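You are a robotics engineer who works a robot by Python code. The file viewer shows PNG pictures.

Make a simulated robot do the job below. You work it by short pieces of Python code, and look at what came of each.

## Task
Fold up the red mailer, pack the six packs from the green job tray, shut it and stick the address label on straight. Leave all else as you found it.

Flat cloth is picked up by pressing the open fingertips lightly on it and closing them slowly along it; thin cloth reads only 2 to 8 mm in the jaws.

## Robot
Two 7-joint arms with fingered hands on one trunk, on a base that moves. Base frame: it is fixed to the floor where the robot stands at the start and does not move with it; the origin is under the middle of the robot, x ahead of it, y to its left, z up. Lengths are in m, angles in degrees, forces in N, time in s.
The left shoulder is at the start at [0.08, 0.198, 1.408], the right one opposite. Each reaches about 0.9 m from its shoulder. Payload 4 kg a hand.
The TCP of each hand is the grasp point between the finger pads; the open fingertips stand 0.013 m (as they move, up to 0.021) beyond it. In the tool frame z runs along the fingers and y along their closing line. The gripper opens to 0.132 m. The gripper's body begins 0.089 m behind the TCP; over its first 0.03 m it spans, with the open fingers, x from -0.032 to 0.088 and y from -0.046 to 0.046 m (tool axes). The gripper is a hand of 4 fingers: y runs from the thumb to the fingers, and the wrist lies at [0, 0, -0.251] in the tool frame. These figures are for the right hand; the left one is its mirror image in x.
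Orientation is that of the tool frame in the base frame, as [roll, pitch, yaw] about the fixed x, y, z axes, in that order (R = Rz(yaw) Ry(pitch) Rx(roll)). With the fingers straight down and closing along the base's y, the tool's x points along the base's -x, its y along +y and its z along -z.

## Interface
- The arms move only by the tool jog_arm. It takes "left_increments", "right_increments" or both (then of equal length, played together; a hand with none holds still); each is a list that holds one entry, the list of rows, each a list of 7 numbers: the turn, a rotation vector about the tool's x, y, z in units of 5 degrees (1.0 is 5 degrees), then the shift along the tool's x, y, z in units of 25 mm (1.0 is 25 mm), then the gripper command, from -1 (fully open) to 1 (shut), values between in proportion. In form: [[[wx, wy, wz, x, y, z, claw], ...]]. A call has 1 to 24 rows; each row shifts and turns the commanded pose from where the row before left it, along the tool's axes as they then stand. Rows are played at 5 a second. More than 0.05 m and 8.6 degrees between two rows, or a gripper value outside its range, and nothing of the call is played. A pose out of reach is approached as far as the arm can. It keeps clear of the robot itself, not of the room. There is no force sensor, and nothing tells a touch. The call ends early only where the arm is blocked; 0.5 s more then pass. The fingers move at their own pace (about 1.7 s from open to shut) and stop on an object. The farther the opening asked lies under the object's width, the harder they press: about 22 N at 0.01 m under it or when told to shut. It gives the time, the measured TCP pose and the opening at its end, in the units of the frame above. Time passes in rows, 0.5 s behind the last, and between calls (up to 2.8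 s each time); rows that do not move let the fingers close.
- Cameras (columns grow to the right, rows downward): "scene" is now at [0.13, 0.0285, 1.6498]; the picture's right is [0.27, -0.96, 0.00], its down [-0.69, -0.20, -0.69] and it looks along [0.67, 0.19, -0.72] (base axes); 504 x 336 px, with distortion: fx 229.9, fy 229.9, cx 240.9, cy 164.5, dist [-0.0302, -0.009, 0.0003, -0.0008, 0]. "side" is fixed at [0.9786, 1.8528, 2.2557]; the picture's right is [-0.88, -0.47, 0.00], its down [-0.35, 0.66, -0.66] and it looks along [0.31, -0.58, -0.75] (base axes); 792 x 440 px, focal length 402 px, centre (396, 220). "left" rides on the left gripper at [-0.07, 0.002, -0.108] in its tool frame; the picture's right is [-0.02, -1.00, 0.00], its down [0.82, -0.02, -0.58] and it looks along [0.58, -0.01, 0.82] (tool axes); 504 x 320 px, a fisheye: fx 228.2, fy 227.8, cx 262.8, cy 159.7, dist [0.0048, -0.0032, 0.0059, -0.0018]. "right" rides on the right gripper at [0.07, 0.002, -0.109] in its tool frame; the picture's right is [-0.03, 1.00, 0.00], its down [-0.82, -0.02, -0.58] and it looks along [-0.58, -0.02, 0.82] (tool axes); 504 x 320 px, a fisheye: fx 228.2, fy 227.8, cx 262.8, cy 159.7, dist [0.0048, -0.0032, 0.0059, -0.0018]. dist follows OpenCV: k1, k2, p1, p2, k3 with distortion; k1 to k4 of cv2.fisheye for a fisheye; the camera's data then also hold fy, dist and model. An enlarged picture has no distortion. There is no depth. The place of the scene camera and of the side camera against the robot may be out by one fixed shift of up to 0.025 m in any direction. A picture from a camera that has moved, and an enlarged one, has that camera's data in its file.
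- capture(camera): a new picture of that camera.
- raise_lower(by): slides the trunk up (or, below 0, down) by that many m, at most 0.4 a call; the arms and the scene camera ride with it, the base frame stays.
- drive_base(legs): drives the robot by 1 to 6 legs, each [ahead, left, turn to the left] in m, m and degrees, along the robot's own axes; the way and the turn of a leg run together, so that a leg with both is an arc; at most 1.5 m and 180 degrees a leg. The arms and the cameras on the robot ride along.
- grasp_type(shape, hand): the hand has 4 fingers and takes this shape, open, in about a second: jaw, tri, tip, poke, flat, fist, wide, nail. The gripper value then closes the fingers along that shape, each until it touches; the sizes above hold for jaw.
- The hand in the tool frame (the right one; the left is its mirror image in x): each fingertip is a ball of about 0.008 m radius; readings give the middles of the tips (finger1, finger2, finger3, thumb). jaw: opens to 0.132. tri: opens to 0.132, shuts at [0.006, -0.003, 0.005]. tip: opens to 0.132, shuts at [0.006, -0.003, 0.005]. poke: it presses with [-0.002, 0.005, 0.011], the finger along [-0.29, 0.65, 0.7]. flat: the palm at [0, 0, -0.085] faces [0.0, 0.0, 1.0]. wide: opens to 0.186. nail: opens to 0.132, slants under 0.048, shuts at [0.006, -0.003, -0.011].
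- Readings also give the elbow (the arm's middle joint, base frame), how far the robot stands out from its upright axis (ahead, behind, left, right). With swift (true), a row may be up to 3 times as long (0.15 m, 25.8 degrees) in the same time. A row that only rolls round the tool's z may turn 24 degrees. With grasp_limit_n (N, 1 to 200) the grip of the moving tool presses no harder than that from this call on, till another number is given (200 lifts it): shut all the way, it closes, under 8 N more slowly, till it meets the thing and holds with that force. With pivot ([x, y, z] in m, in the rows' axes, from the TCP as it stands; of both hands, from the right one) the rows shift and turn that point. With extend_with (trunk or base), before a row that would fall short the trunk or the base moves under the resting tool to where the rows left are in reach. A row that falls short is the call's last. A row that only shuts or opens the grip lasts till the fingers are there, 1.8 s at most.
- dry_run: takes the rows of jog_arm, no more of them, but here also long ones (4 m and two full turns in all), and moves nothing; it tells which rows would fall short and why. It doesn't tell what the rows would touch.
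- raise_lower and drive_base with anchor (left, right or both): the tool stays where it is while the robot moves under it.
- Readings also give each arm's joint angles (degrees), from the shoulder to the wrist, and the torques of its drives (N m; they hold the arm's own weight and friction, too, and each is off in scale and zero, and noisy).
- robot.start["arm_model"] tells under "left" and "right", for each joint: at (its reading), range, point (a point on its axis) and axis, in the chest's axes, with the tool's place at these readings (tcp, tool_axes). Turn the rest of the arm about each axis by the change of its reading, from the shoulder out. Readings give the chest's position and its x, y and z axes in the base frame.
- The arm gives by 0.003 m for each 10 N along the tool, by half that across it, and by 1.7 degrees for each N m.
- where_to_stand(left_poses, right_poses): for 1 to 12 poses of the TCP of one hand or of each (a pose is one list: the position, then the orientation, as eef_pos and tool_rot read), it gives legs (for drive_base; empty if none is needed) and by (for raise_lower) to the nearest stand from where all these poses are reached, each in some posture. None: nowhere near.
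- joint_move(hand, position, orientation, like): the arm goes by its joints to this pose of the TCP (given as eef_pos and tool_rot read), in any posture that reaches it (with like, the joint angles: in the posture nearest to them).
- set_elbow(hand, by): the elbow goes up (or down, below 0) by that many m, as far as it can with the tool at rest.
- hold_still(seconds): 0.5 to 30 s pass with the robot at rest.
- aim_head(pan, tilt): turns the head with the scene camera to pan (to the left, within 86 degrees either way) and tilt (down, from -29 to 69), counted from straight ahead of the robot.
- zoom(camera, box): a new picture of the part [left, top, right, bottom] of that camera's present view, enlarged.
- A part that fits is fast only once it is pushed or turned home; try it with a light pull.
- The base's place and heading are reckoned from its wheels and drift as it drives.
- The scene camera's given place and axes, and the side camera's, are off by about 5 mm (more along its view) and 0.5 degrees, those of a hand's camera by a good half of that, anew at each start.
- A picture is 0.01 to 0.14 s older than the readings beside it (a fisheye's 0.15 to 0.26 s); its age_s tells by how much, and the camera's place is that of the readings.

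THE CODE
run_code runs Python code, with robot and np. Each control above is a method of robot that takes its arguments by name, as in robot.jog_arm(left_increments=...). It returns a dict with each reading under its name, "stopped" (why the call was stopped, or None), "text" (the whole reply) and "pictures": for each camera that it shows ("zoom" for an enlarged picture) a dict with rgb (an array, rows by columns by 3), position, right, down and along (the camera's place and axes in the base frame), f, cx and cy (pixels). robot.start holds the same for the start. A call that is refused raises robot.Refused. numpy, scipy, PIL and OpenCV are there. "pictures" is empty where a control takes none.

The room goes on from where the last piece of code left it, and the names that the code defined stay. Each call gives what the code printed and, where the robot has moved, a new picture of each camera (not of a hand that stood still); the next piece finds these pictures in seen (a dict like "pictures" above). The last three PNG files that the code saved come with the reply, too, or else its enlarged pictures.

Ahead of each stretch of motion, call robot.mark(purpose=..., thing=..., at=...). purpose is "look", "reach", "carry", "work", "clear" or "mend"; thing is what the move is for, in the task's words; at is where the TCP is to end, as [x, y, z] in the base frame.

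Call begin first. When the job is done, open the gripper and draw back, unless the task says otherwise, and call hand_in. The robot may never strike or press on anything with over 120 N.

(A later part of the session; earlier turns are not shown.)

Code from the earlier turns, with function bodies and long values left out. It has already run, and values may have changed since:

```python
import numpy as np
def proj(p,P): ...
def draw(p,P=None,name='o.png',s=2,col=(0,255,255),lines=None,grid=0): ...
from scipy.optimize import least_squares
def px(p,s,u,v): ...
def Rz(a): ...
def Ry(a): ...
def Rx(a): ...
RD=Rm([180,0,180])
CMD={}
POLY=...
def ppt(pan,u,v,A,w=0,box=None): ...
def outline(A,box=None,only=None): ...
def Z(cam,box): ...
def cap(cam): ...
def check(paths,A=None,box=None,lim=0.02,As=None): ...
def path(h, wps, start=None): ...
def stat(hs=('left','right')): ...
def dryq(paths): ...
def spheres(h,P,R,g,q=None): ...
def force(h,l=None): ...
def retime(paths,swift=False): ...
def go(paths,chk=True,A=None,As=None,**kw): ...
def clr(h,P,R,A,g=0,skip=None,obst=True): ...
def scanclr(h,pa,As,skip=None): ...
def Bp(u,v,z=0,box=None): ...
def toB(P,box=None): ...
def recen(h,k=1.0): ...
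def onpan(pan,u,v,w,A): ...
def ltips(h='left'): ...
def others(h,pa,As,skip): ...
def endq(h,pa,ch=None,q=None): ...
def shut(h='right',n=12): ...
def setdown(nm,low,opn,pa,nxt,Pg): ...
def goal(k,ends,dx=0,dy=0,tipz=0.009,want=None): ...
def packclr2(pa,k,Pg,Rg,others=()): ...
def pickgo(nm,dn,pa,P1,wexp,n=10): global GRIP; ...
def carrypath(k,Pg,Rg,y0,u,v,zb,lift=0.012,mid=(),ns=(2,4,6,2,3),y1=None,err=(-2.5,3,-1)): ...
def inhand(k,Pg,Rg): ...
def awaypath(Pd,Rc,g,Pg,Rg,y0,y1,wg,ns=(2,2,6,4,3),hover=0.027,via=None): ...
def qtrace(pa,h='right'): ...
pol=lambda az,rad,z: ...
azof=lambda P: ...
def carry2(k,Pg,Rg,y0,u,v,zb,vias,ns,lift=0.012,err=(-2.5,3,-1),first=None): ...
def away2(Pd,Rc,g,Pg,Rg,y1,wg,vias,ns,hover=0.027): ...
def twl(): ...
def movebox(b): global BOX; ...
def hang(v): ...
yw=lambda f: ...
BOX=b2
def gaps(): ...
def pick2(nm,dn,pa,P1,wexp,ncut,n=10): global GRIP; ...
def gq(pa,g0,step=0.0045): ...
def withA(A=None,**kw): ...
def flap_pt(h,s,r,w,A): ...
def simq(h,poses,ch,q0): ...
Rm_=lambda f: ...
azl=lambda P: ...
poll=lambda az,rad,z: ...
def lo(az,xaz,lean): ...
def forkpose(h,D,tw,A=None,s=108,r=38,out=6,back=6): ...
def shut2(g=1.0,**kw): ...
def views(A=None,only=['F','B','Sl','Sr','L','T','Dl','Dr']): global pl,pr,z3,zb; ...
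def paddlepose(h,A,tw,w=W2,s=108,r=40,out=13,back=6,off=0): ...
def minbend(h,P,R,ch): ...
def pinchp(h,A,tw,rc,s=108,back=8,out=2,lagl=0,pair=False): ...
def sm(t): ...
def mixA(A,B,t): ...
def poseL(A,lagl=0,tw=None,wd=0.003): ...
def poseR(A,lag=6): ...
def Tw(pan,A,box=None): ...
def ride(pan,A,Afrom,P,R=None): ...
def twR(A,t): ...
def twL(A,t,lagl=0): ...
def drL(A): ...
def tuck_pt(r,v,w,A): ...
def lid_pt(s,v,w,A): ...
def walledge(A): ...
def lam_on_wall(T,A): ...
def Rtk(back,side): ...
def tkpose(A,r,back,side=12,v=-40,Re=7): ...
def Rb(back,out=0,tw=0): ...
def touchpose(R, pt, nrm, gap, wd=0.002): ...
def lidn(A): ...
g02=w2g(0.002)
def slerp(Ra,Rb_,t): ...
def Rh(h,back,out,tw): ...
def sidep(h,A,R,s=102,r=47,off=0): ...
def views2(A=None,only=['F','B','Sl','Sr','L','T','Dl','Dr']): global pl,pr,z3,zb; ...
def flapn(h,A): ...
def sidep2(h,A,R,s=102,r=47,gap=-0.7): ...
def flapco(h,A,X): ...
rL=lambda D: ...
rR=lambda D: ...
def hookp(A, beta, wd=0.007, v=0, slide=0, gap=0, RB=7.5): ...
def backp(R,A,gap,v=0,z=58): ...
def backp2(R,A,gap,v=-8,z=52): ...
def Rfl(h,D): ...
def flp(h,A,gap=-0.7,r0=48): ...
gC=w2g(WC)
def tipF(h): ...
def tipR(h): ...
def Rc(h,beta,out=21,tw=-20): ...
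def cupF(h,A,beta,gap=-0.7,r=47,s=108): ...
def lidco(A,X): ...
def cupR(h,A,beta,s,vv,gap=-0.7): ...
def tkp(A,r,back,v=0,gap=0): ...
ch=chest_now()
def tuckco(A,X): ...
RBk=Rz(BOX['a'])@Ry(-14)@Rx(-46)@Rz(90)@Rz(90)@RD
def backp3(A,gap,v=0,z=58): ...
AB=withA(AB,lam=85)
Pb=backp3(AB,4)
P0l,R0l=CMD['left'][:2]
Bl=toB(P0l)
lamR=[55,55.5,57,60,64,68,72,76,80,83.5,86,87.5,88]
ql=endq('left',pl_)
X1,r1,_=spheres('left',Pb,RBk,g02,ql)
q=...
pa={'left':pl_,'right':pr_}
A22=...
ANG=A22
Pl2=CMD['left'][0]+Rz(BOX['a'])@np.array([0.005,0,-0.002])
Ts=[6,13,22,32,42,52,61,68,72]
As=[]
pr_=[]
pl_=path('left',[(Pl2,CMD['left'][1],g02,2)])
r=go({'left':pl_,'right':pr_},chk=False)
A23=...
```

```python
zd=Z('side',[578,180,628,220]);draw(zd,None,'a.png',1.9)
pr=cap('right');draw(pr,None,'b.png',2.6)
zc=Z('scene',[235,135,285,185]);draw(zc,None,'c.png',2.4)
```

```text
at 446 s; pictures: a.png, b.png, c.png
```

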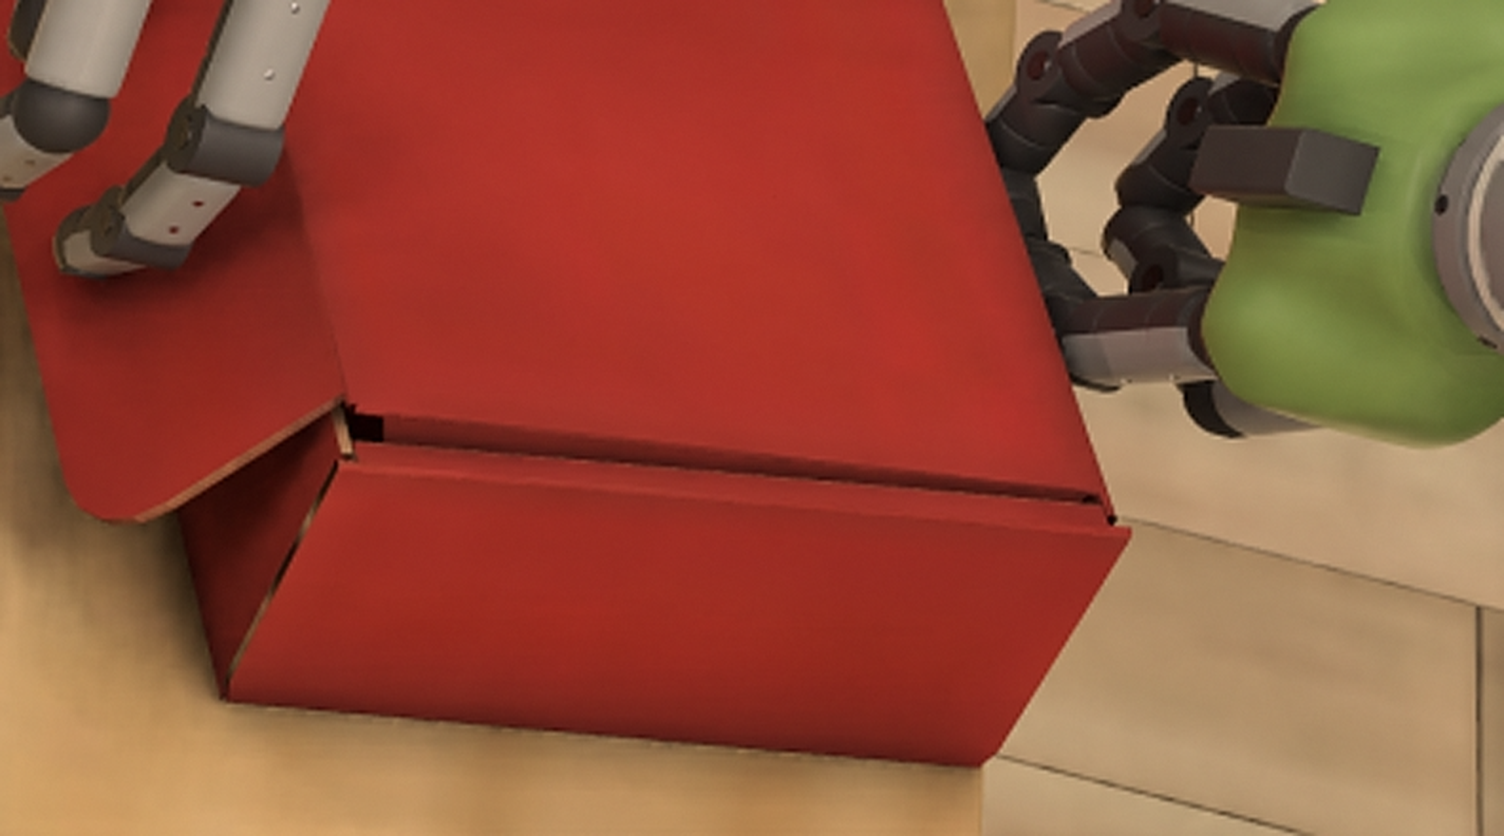

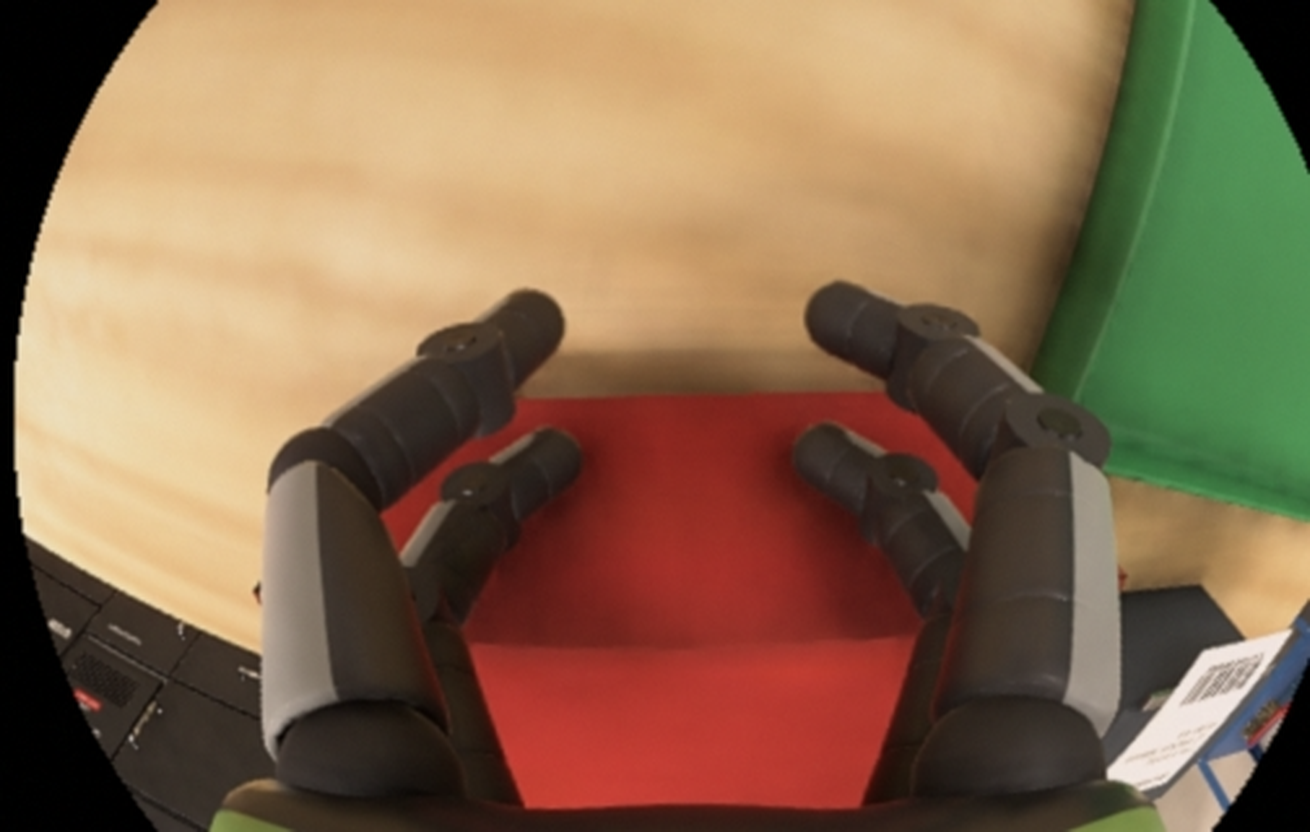

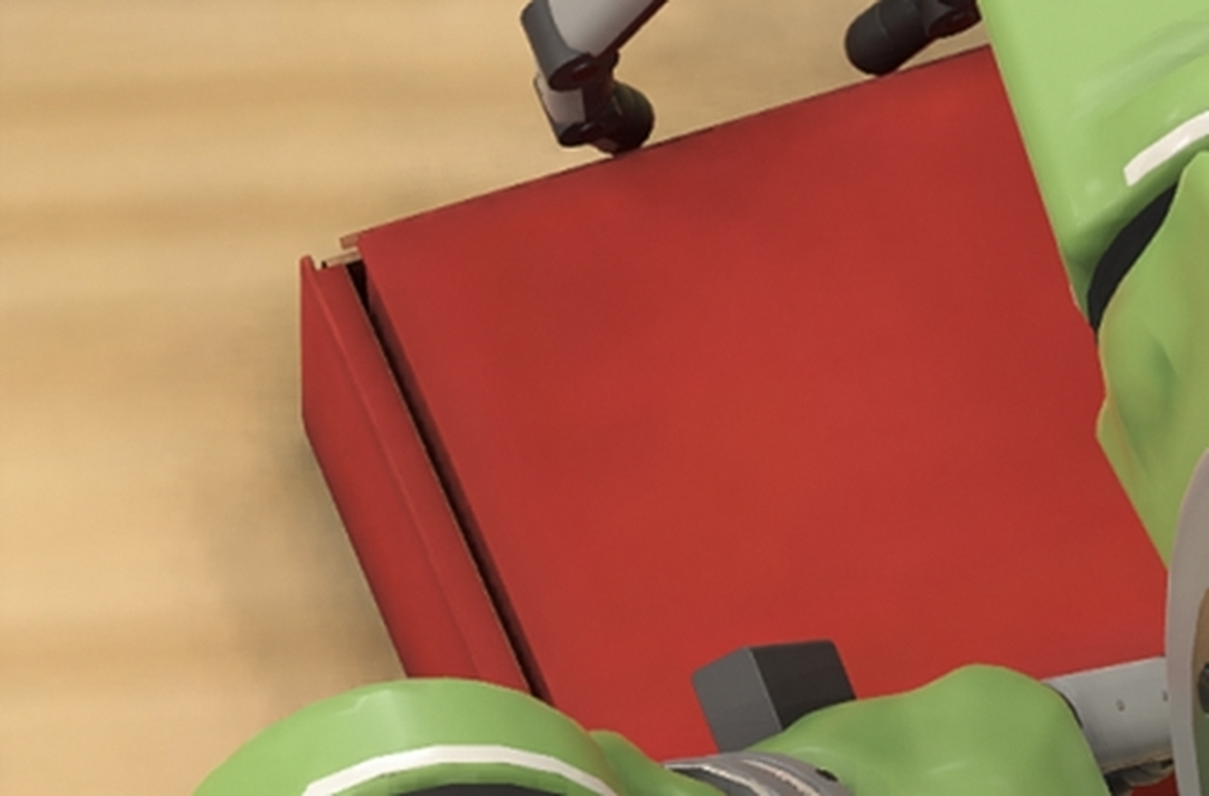

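```python
def mfit2(obs,lobs,A,free,pose=True):
    # lobs: (picture,scale,panel,u,(col,row)) a point somewhere on the line u=const of that panel
    def un(x):
        A2=dict(A);A2.update(zip(free,x[3:3+len(free)]));return A2,{'O':BOX['O']+Rz(BOX['a'])@[x[0]/1000,x[1]/1000,0],'a':BOX['a']+x[2]}
    x0=np.r_[0,0,0,[A[k] for k in free],np.zeros(len(lobs))].astype(float)
    def res(x):
        A2,b2=un(x);o=[(x-x0)[:3]/(20 if pose else 0.001),(x-x0)[3:3+len(free)]/100]
        al=list(obs)+[(p,s,pan,(u,x[3+len(free)+i]),c) for i,(p,s,pan,u,c) in enumerate(lobs)]
        for p,s,pan,uv,c in al:
            X=ppt(pan,*uv,A2,-1,b2);o.append((proj(p,X)[0]-px(p,s,*c)[1:])/np.hypot(p['f']/np.linalg.norm(X-p['position'])/1000,0.4))
        return np.concatenate(o)
    s=least_squares(res,x0);print(np.round(s.x[:3],1),dict(zip(free,np.round(s.x[3:],1))),np.round(s.fun[3+len(free):],1));return un(s.x)
obs=[(zd,1.9,'base',(80,120.5),(227,699)),(zd,1.9,'base',(-80,120.5),(981,766)),(zd,1.9,'L',(-308,110),(348,405)),(zd,1.9,'F',(153.5,117.5),(347,457)),(zd,1.9,'B',(-153.5,117.5),(1111,516)),
(zc,2.4,'base',(80,120.5),(305,425)),(zc,2.4,'L',(-308,110),(342,239)),(zc,2.4,'F',(153.5,117.5),(325,263))]
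lobs=[(pr,2.6,'T',-374.5,(560,398)),(pr,2.6,'T',-374.5,(820,393)),(pr,2.6,'L',-308,(520,647)),(pr,2.6,'L',-308,(860,641)),(zd,1.9,'T',-374.5,(30,320)),(zd,1.9,'T',-374.5,(60,470)),(zc,2.4,'L',-308,(900,70))]
A24,b24=mfit2(obs,lobs,withA(A23,T=60),['L','T','B','F'])
bs=BOX;movebox(b24);print(A24['L']+A24['B']-90,[tuckco(A24,t) for t in ltips('right')],ltips('left'),lam_on_wall(A24['T'],A24),walledge(A24),lid_pt(0,0,0,A24))
```

```text
[-5.   2.8 -0.7] {'L': 84.8, 'T': 58.1, 'B': 92.6, 'F': 92.0} [-0.9  0.7  1.  -0.9  1.2  1.6  0.7  0.7 -1.   0.5  0.1 -0.4  2.4 -1.4 -0.8 -0.7 -0.  -0.   0.   0.4  0.  -0.4  0.   0.4 -0.7  0.2  0.4 -0.1  0.
  0.1]
87.45303881621766 [array([ 61.4, -33.9, -39.8]), array([ 45.7, -35.1,  -7.6]), array([45.5, 31.2, -6.8]), array([ 61. ,  32.2, -39.7])] [[-123.3   -7.2   53.8]
 [ -88.5   -7.2   63.5]
 [ -86.8   -0.5   56. ]
 [-121.8   -0.6   47.1]] (88.37116396506349, 4.481510823184237) [79.4414  0.     72.5251] [-76.5902   0.      71.4239]
at 446 s; pictures: none, as the robot has not moved
```

```python
ANG=A24
seq=[(66,0),(74,0),(80,0),(85,0.3),(89,0.7),(93,1.2),(95,1.5)]
As=[];pr_=[];phi0=87.5+58
for T,dl in seq:
    A_=withA(ANG,T=T);l=lam_on_wall(T,A_);lam=min(l[0]-dl,87.3);A_=withA(A_,lam=lam);As.append(A_)
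    bk=np.interp(T,[58,85],[8,2]);r_=45.6-7*np.radians(lam+T-phi0-(8-bk))
    pr_.append((*tkp(A_,r_,bk,gap=-3,v=-2),gC));print(T,np.round(l,1),round(r_,1),np.round(toB(pr_[-1][0]),1))
print(toB(CMD['right'][0]))
others('right',pr_,As,['T']);scanclr('right',pr_,As,skip=['T'])
robot.mark(purpose='work',thing='tuck flap of the red mailer',at=pr_[-1][0].tolist())
r=go({'right':pr_},chk=False)
def views3(A):
    global zd,pr,zc
    L=outline(A,only=['F','B','Sl','L','T']);zd=Z('side',[572,172,628,220]);draw(zd,None,'a.png',1.9,lines=L)
    pr=cap('right');draw(pr,None,'b.png',2.6,lines=L);zc=Z('scene',[235,125,295,185]);draw(zc,None,'c.png',2.4,lines=L)
if r:
    A25=As[-1];views3(A25);print([tuckco(A25,t) for t in ltips('right')]);print(ltips('left'),force('left'))
```

```text
66 [87.8  5.9] 44.9 [118.3  -2.   48.1]
74 [86.9  8.4] 44.2 [113.   -2.   46.6]
80 [85.5 12.1] 43.7 [109.4  -2.   48.9]
85 [83.4 17.8] 43.6 [107.   -2.   54.7]
89 [80.5 25.7] 43.5 [105.1  -2.   63.5]
93 [76.1 37.5] 43.6 [102.9  -2.   76.4]
95 [73.4 44.7] 43.7 [101.4  -2.   84.2]
[121.1761  -1.3798  50.6355]
0:L9 1:L5 2:F2 3:F0 4:F-0 5:F-2 6:F-0
0:T-2 1:T-3 2:T-4 3:T-4 4:T-4 5:T-4 6:T-4
right B [104.5  -2.5  87.7] err [ 3.1 -0.5  3.5] [ 0.1 -0.7 -0.2] w 0.0495 q [-10.2, 24.7, 42.8, 24.7, 145.7, 108.6, -134.5] elb [-209.   52.  362.]
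[array([ 47.9, -35.1, -43.9]), array([ 41.2, -36. ,  -8.7]), array([41.8, 29.3, -8. ]), array([ 47.8,  31. , -44.2])]
[[-123.2   -7.1   52.3]
 [ -88.4   -7.    62. ]
 [ -86.7   -0.2   54.5]
 [-121.7   -0.4   45.6]] [ 8.2 -4.1 -0.7]
at 452 s; pictures: scene, right, side, a.png, b.png, c.png
```

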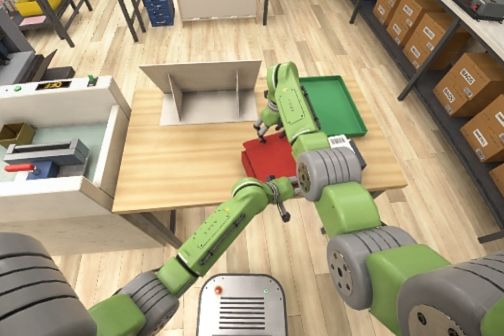

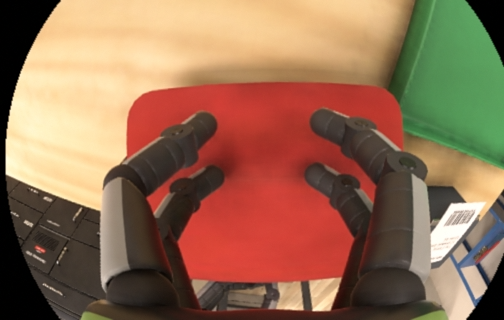

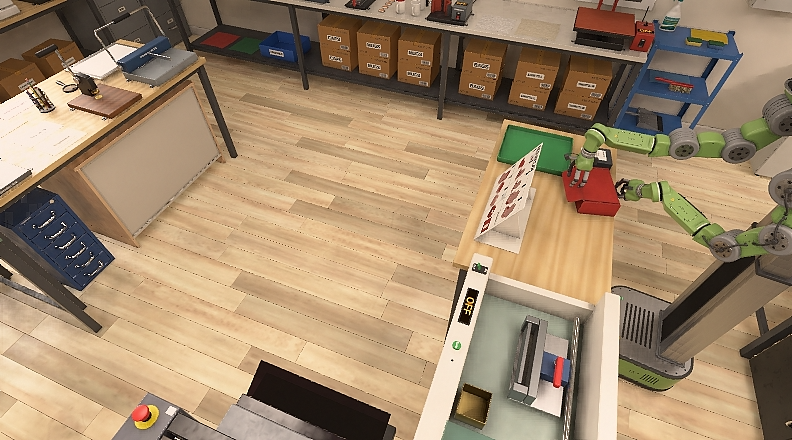

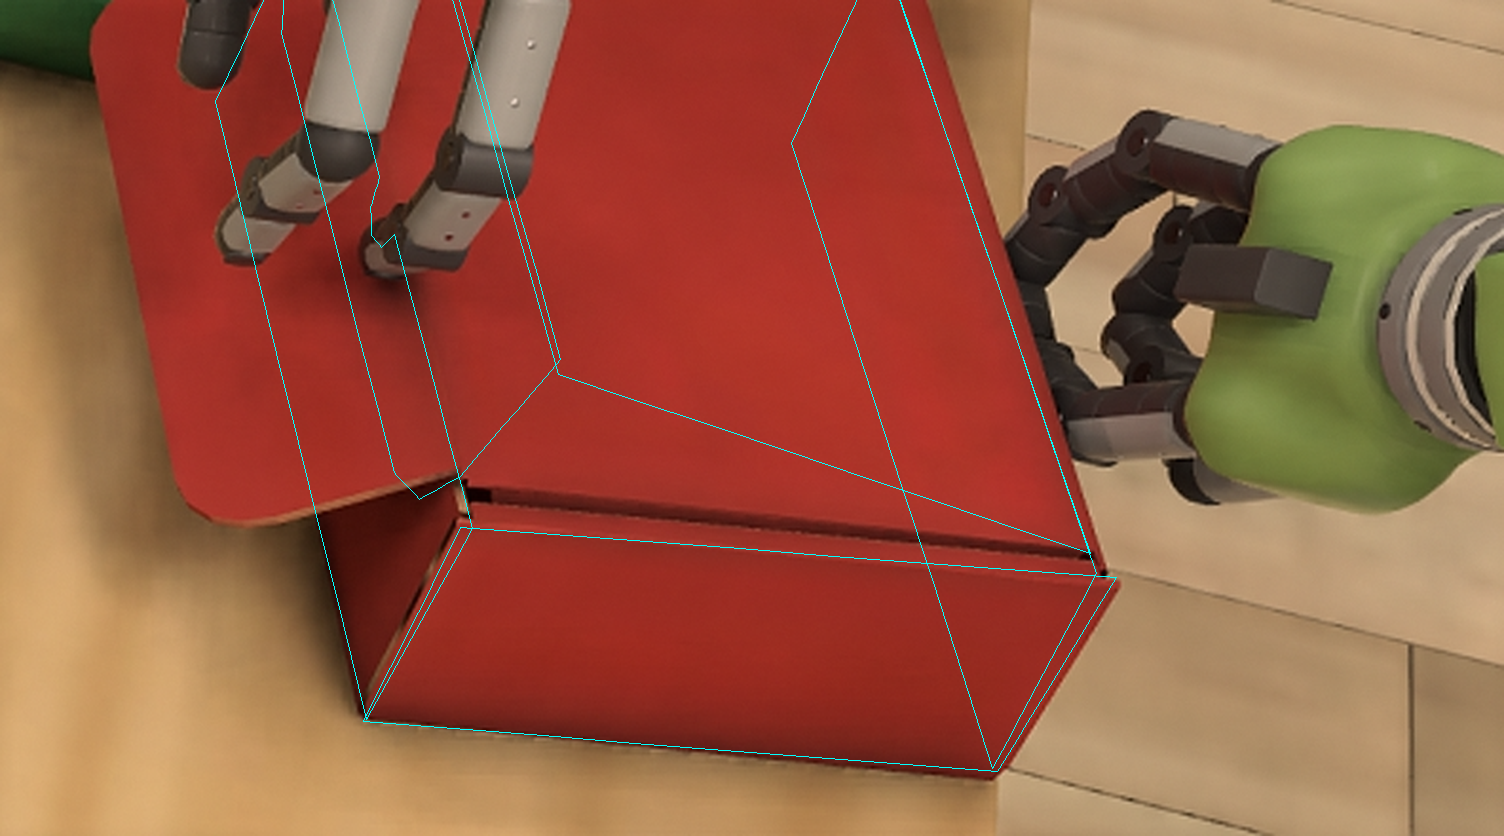

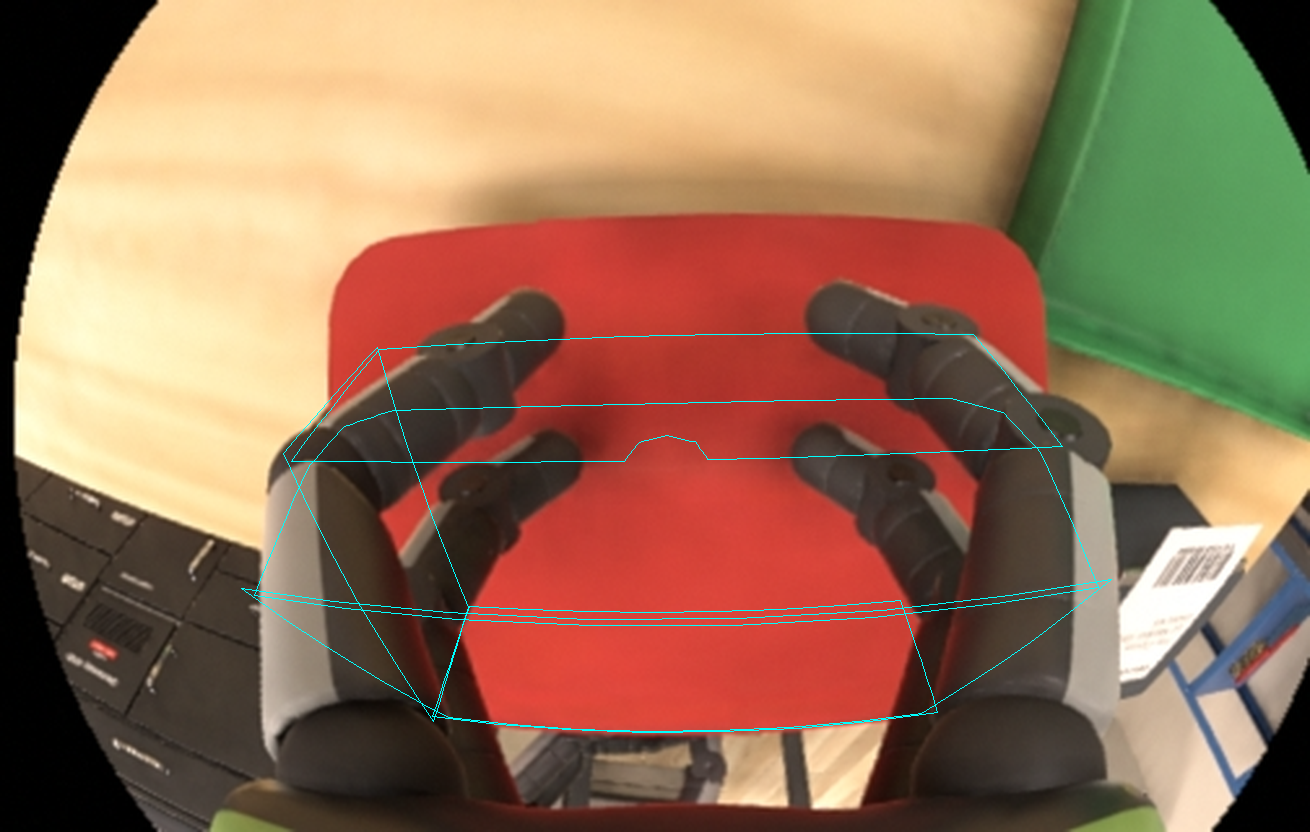

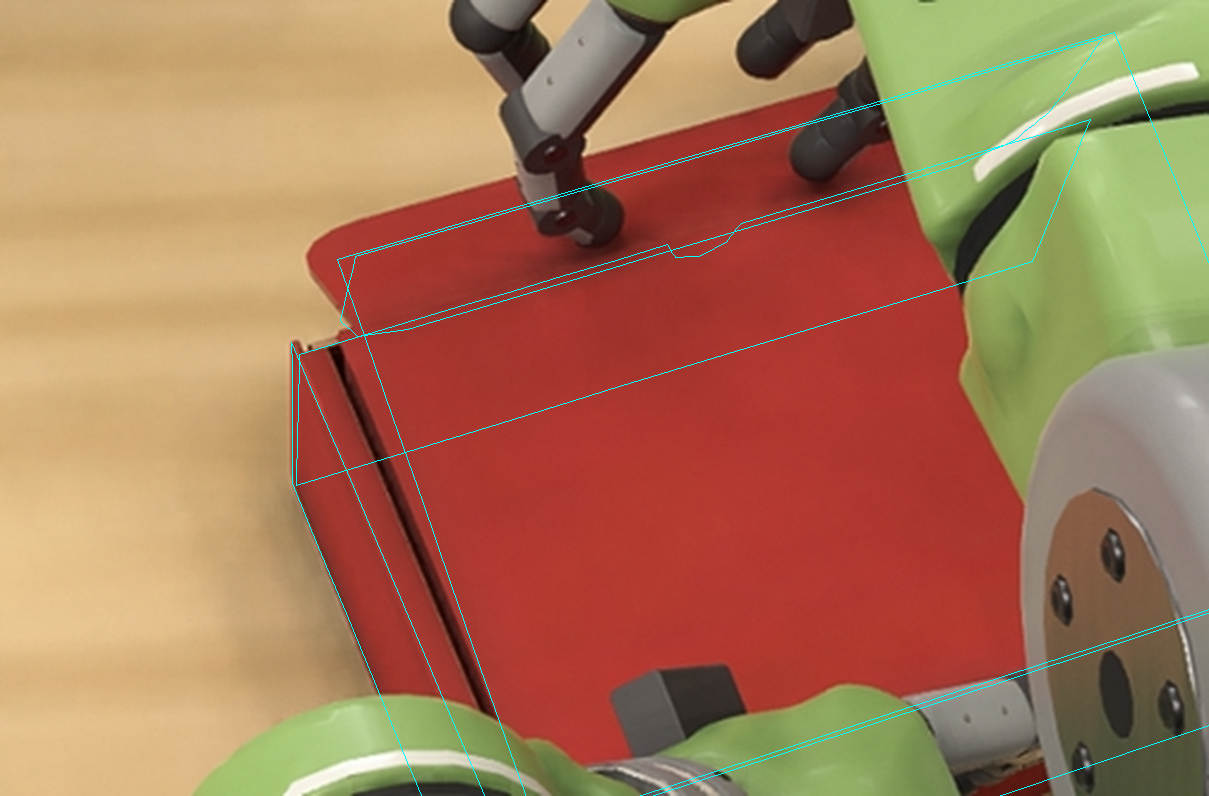

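```python
R_=Rtk(8,0)
P1=Bp(150,-2,158)-R_@np.array([-0.018,0,0.005])
recen('right')
pr_=path('right',[(Bp(128,-2,122),R_,gC,2),(P1,R_,gC,2)])
robot.mark(purpose='mend',thing='tuck flap of the red mailer',at=P1.tolist())
r=go({'right':pr_},A=withA(ANG,T=28,lam=88))
if r:
    A26=withA(ANG,T=28,lam=70);views3(A26);print(ltips('right'));print(ltips('left'),force('left'))
```

```text
4 rows;  {'right': array([ -11.,   40.,   37.,   20.,  147.,  108., -133.])}
right B [164.   -1.5 161.8] err [-3.1  0.5 -3.7] [ 0.2  0.1 -0.2] w 0.0497 q [-10.9, 37.0, 39.3, 21.5, 146.2, 109.3, -134.1] elb [-175.   46.  406.]
[[182.7 -34.  159.3]
 [147.5 -35.1 153.6]
 [147.4  32.5 154.4]
 [182.9  32.1 159.5]]
[[-120.3   -7.4   52.5]
 [ -85.5   -7.4   62.4]
 [ -83.8   -0.7   54.9]
 [-118.7   -0.8   45.9]] [ 1.1 -0.7  0.5]
at 458 s; pictures: scene, right, side, a.png, b.png, c.png
```

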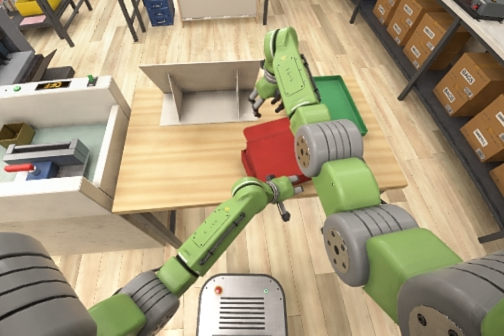

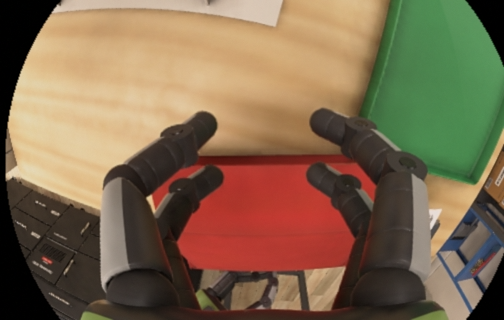

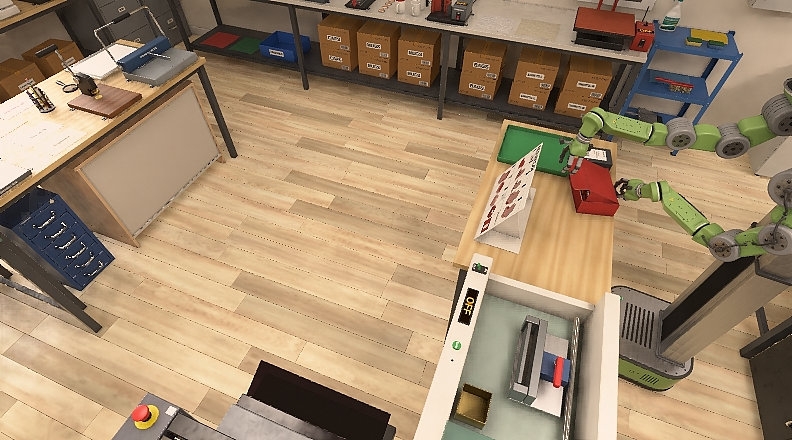

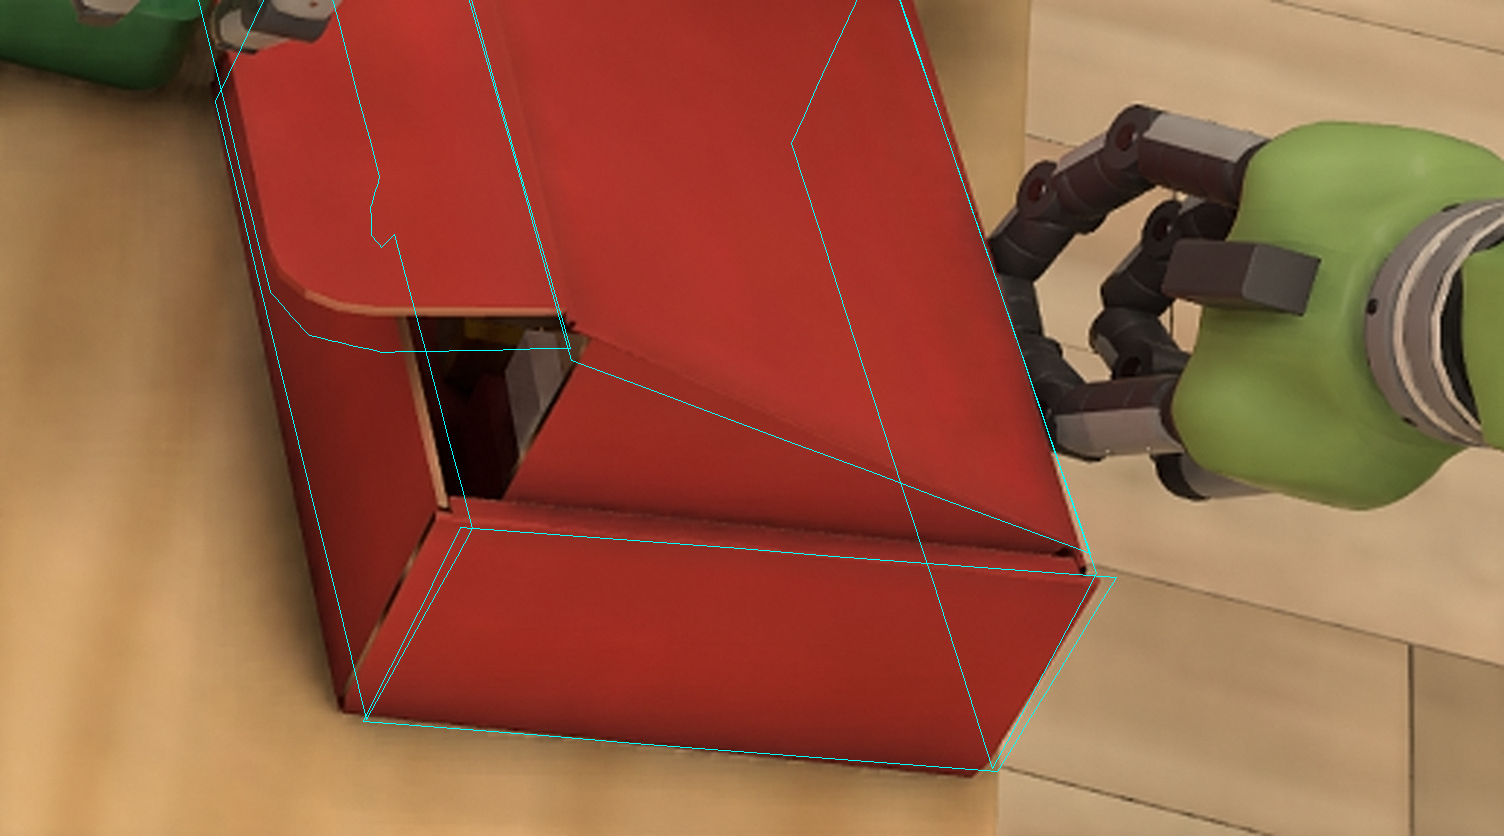

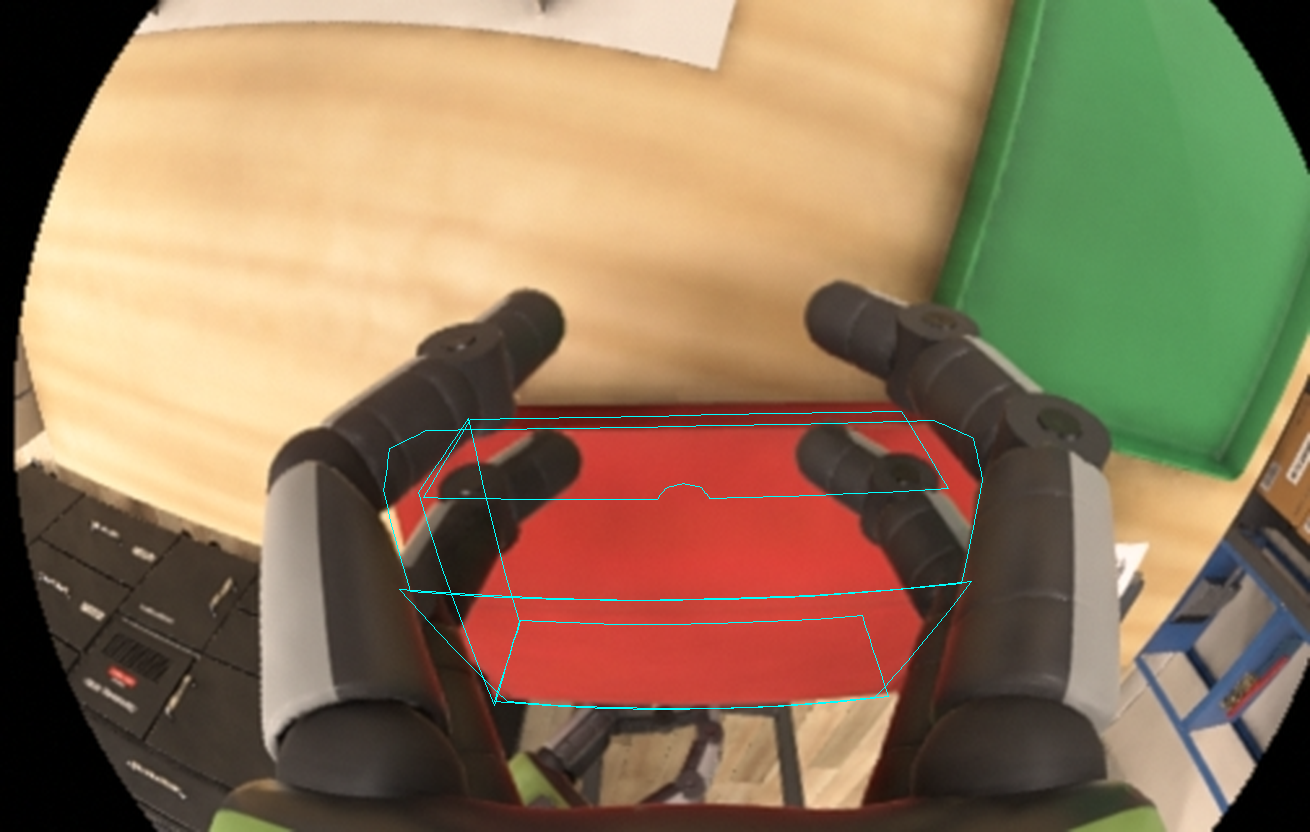

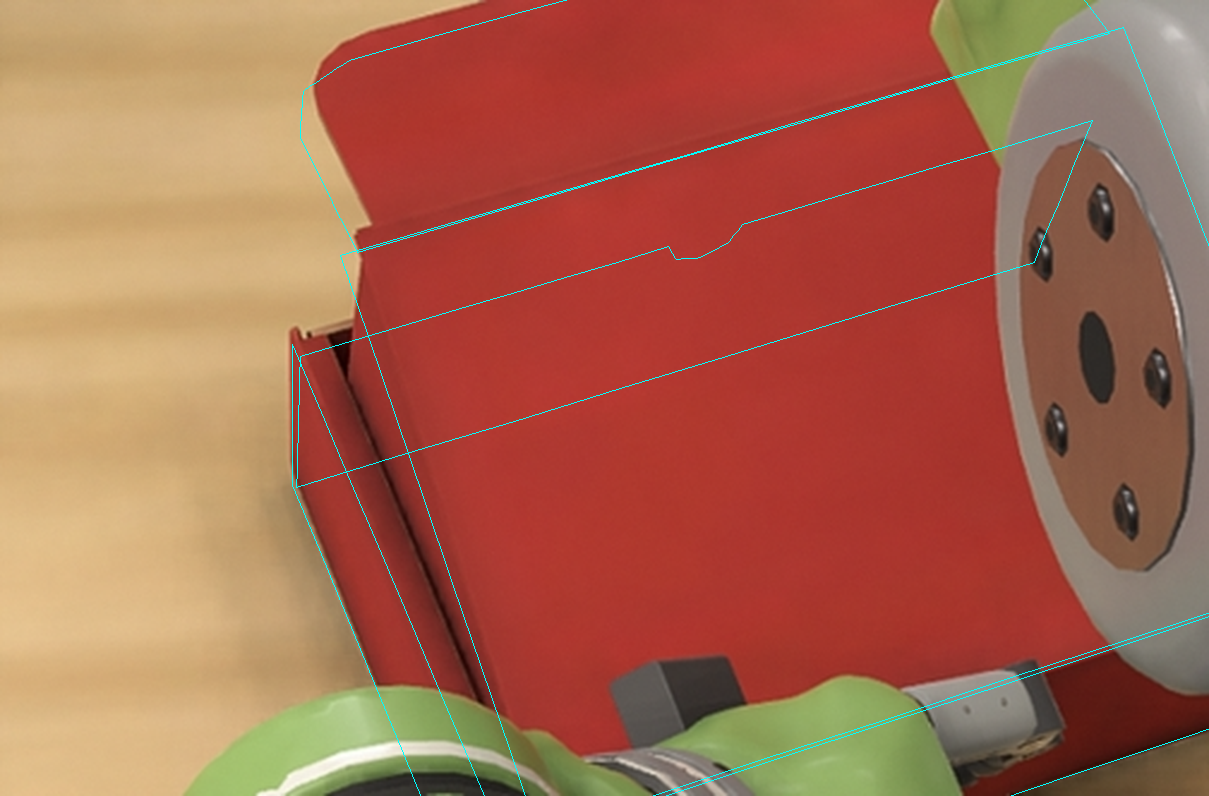

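```python
import inspect
views3(withA(ANG,lam=68,T=27))
stat()
```

```text
left B [-102.5    0.3   56.3] err [ 2.2 -0.5 -0.4] [ 0.  -0.2  0.1] w 0.0001 q [-40.1, -24.3, 42.1, 75.7, 30.6, -55.9, -26.0] elb [-302.  448.  246.]
right B [164.   -1.5 161.8] err [-3.1  0.5 -3.7] [ 0.2  0.1 -0.2] w 0.0497 q [-10.9, 37.0, 39.3, 21.5, 146.2, 109.3, -134.1] elb [-175.   46.  406.]
at 463 s; pictures: a.png, b.png, c.png
```

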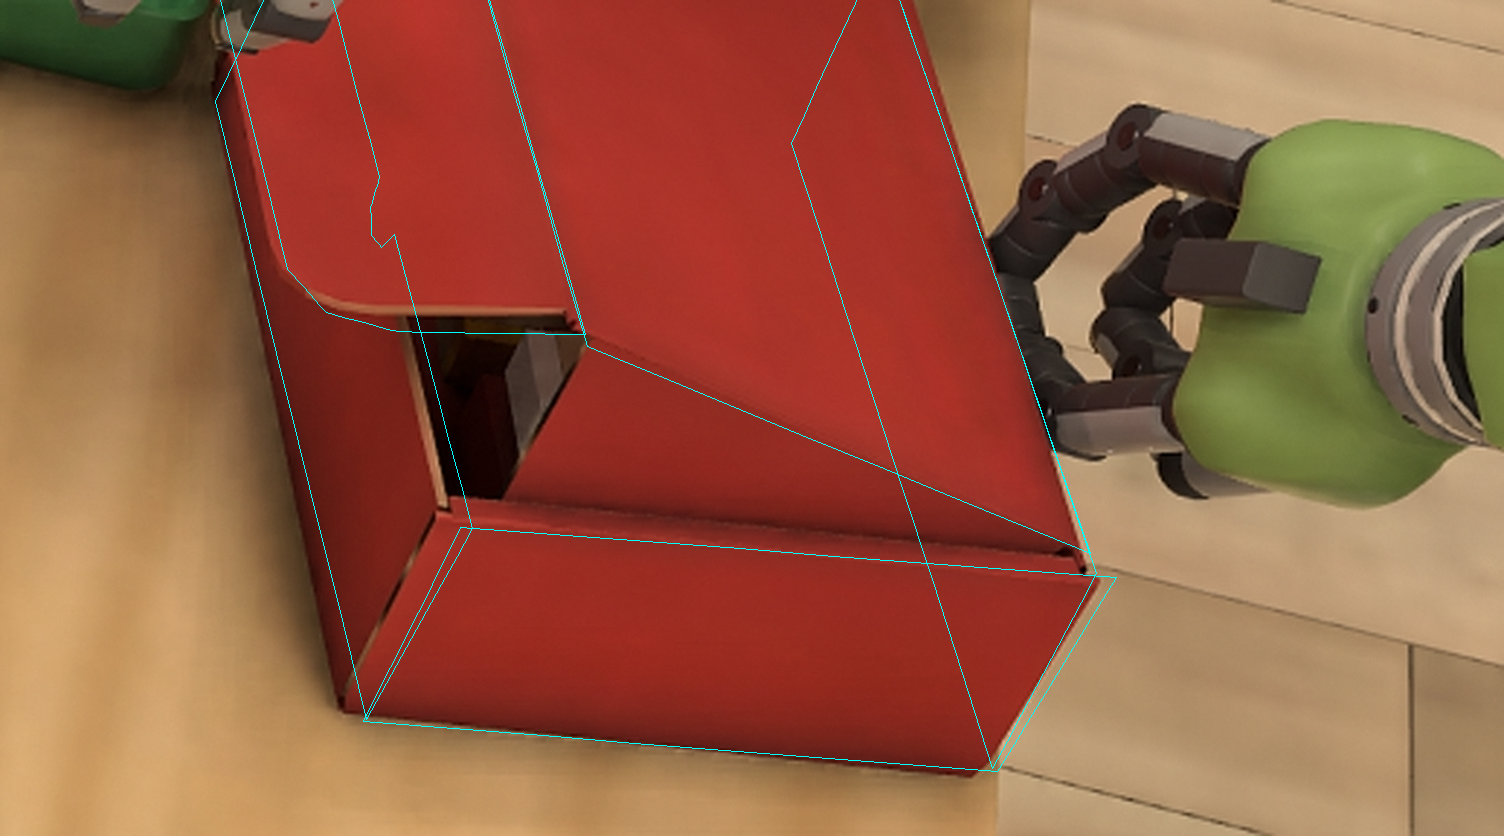

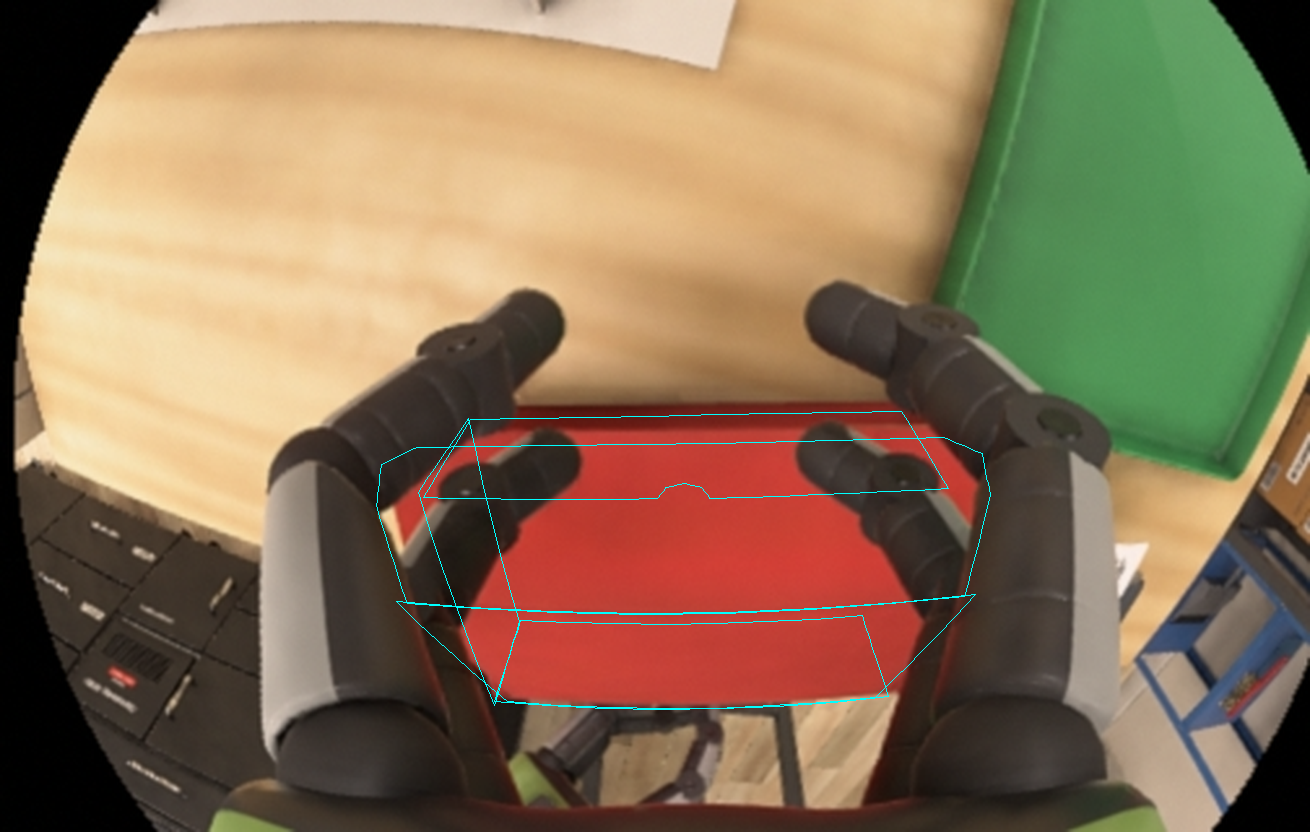

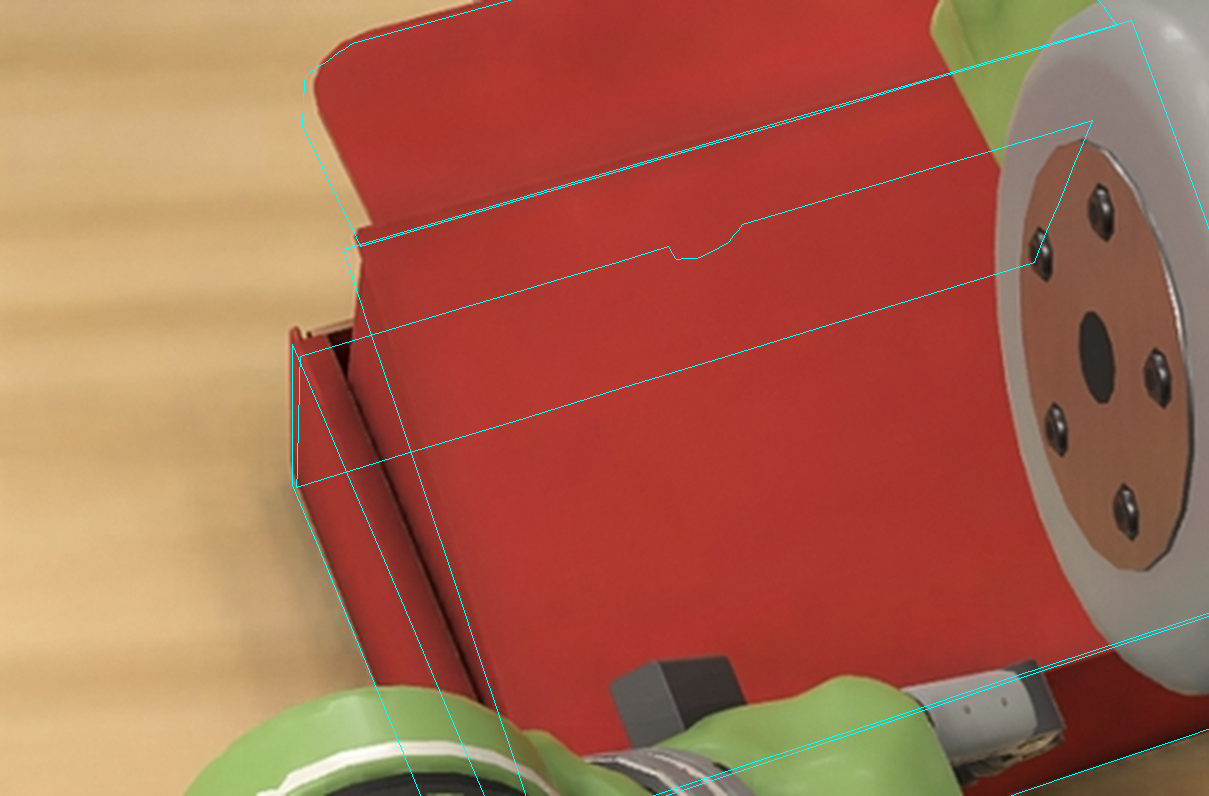

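```python
print(POLY['T'],POLY['F'],POLY['Dl'],POLY['L'])
ps=cap('side');draw(ps,None,'a.png',1.9)
pc=cap('scene');draw(pc,None,'b.png',2.6)
pl=cap('left');draw(pl,None,'c.png',2.6)
```

```text
[(-308, 106), (-352, 106), (-368, 99.5), (-374.5, 84), (-374.5, -84), (-368, -99.5), (-352, -106), (-308, -106)] [(80, 118.5), (152.5, 118.5), (152.5, 11), (144.7, 7.8), (141.5, 0), (144.7, -7.8), (152.5, -11), (152.5, -118.5), (80, -118.5)] [(-155, 110), (-156.5, 120), (-170, 141), (-193, 159), (-221, 174.5), (-278, 174.5), (-300, 110)] [(-153.5, 110.5), (-308, 110.5), (-308, -110.5), (-153.5, -110.5)]
at 468 s; pictures: a.png, b.png, c.png
```

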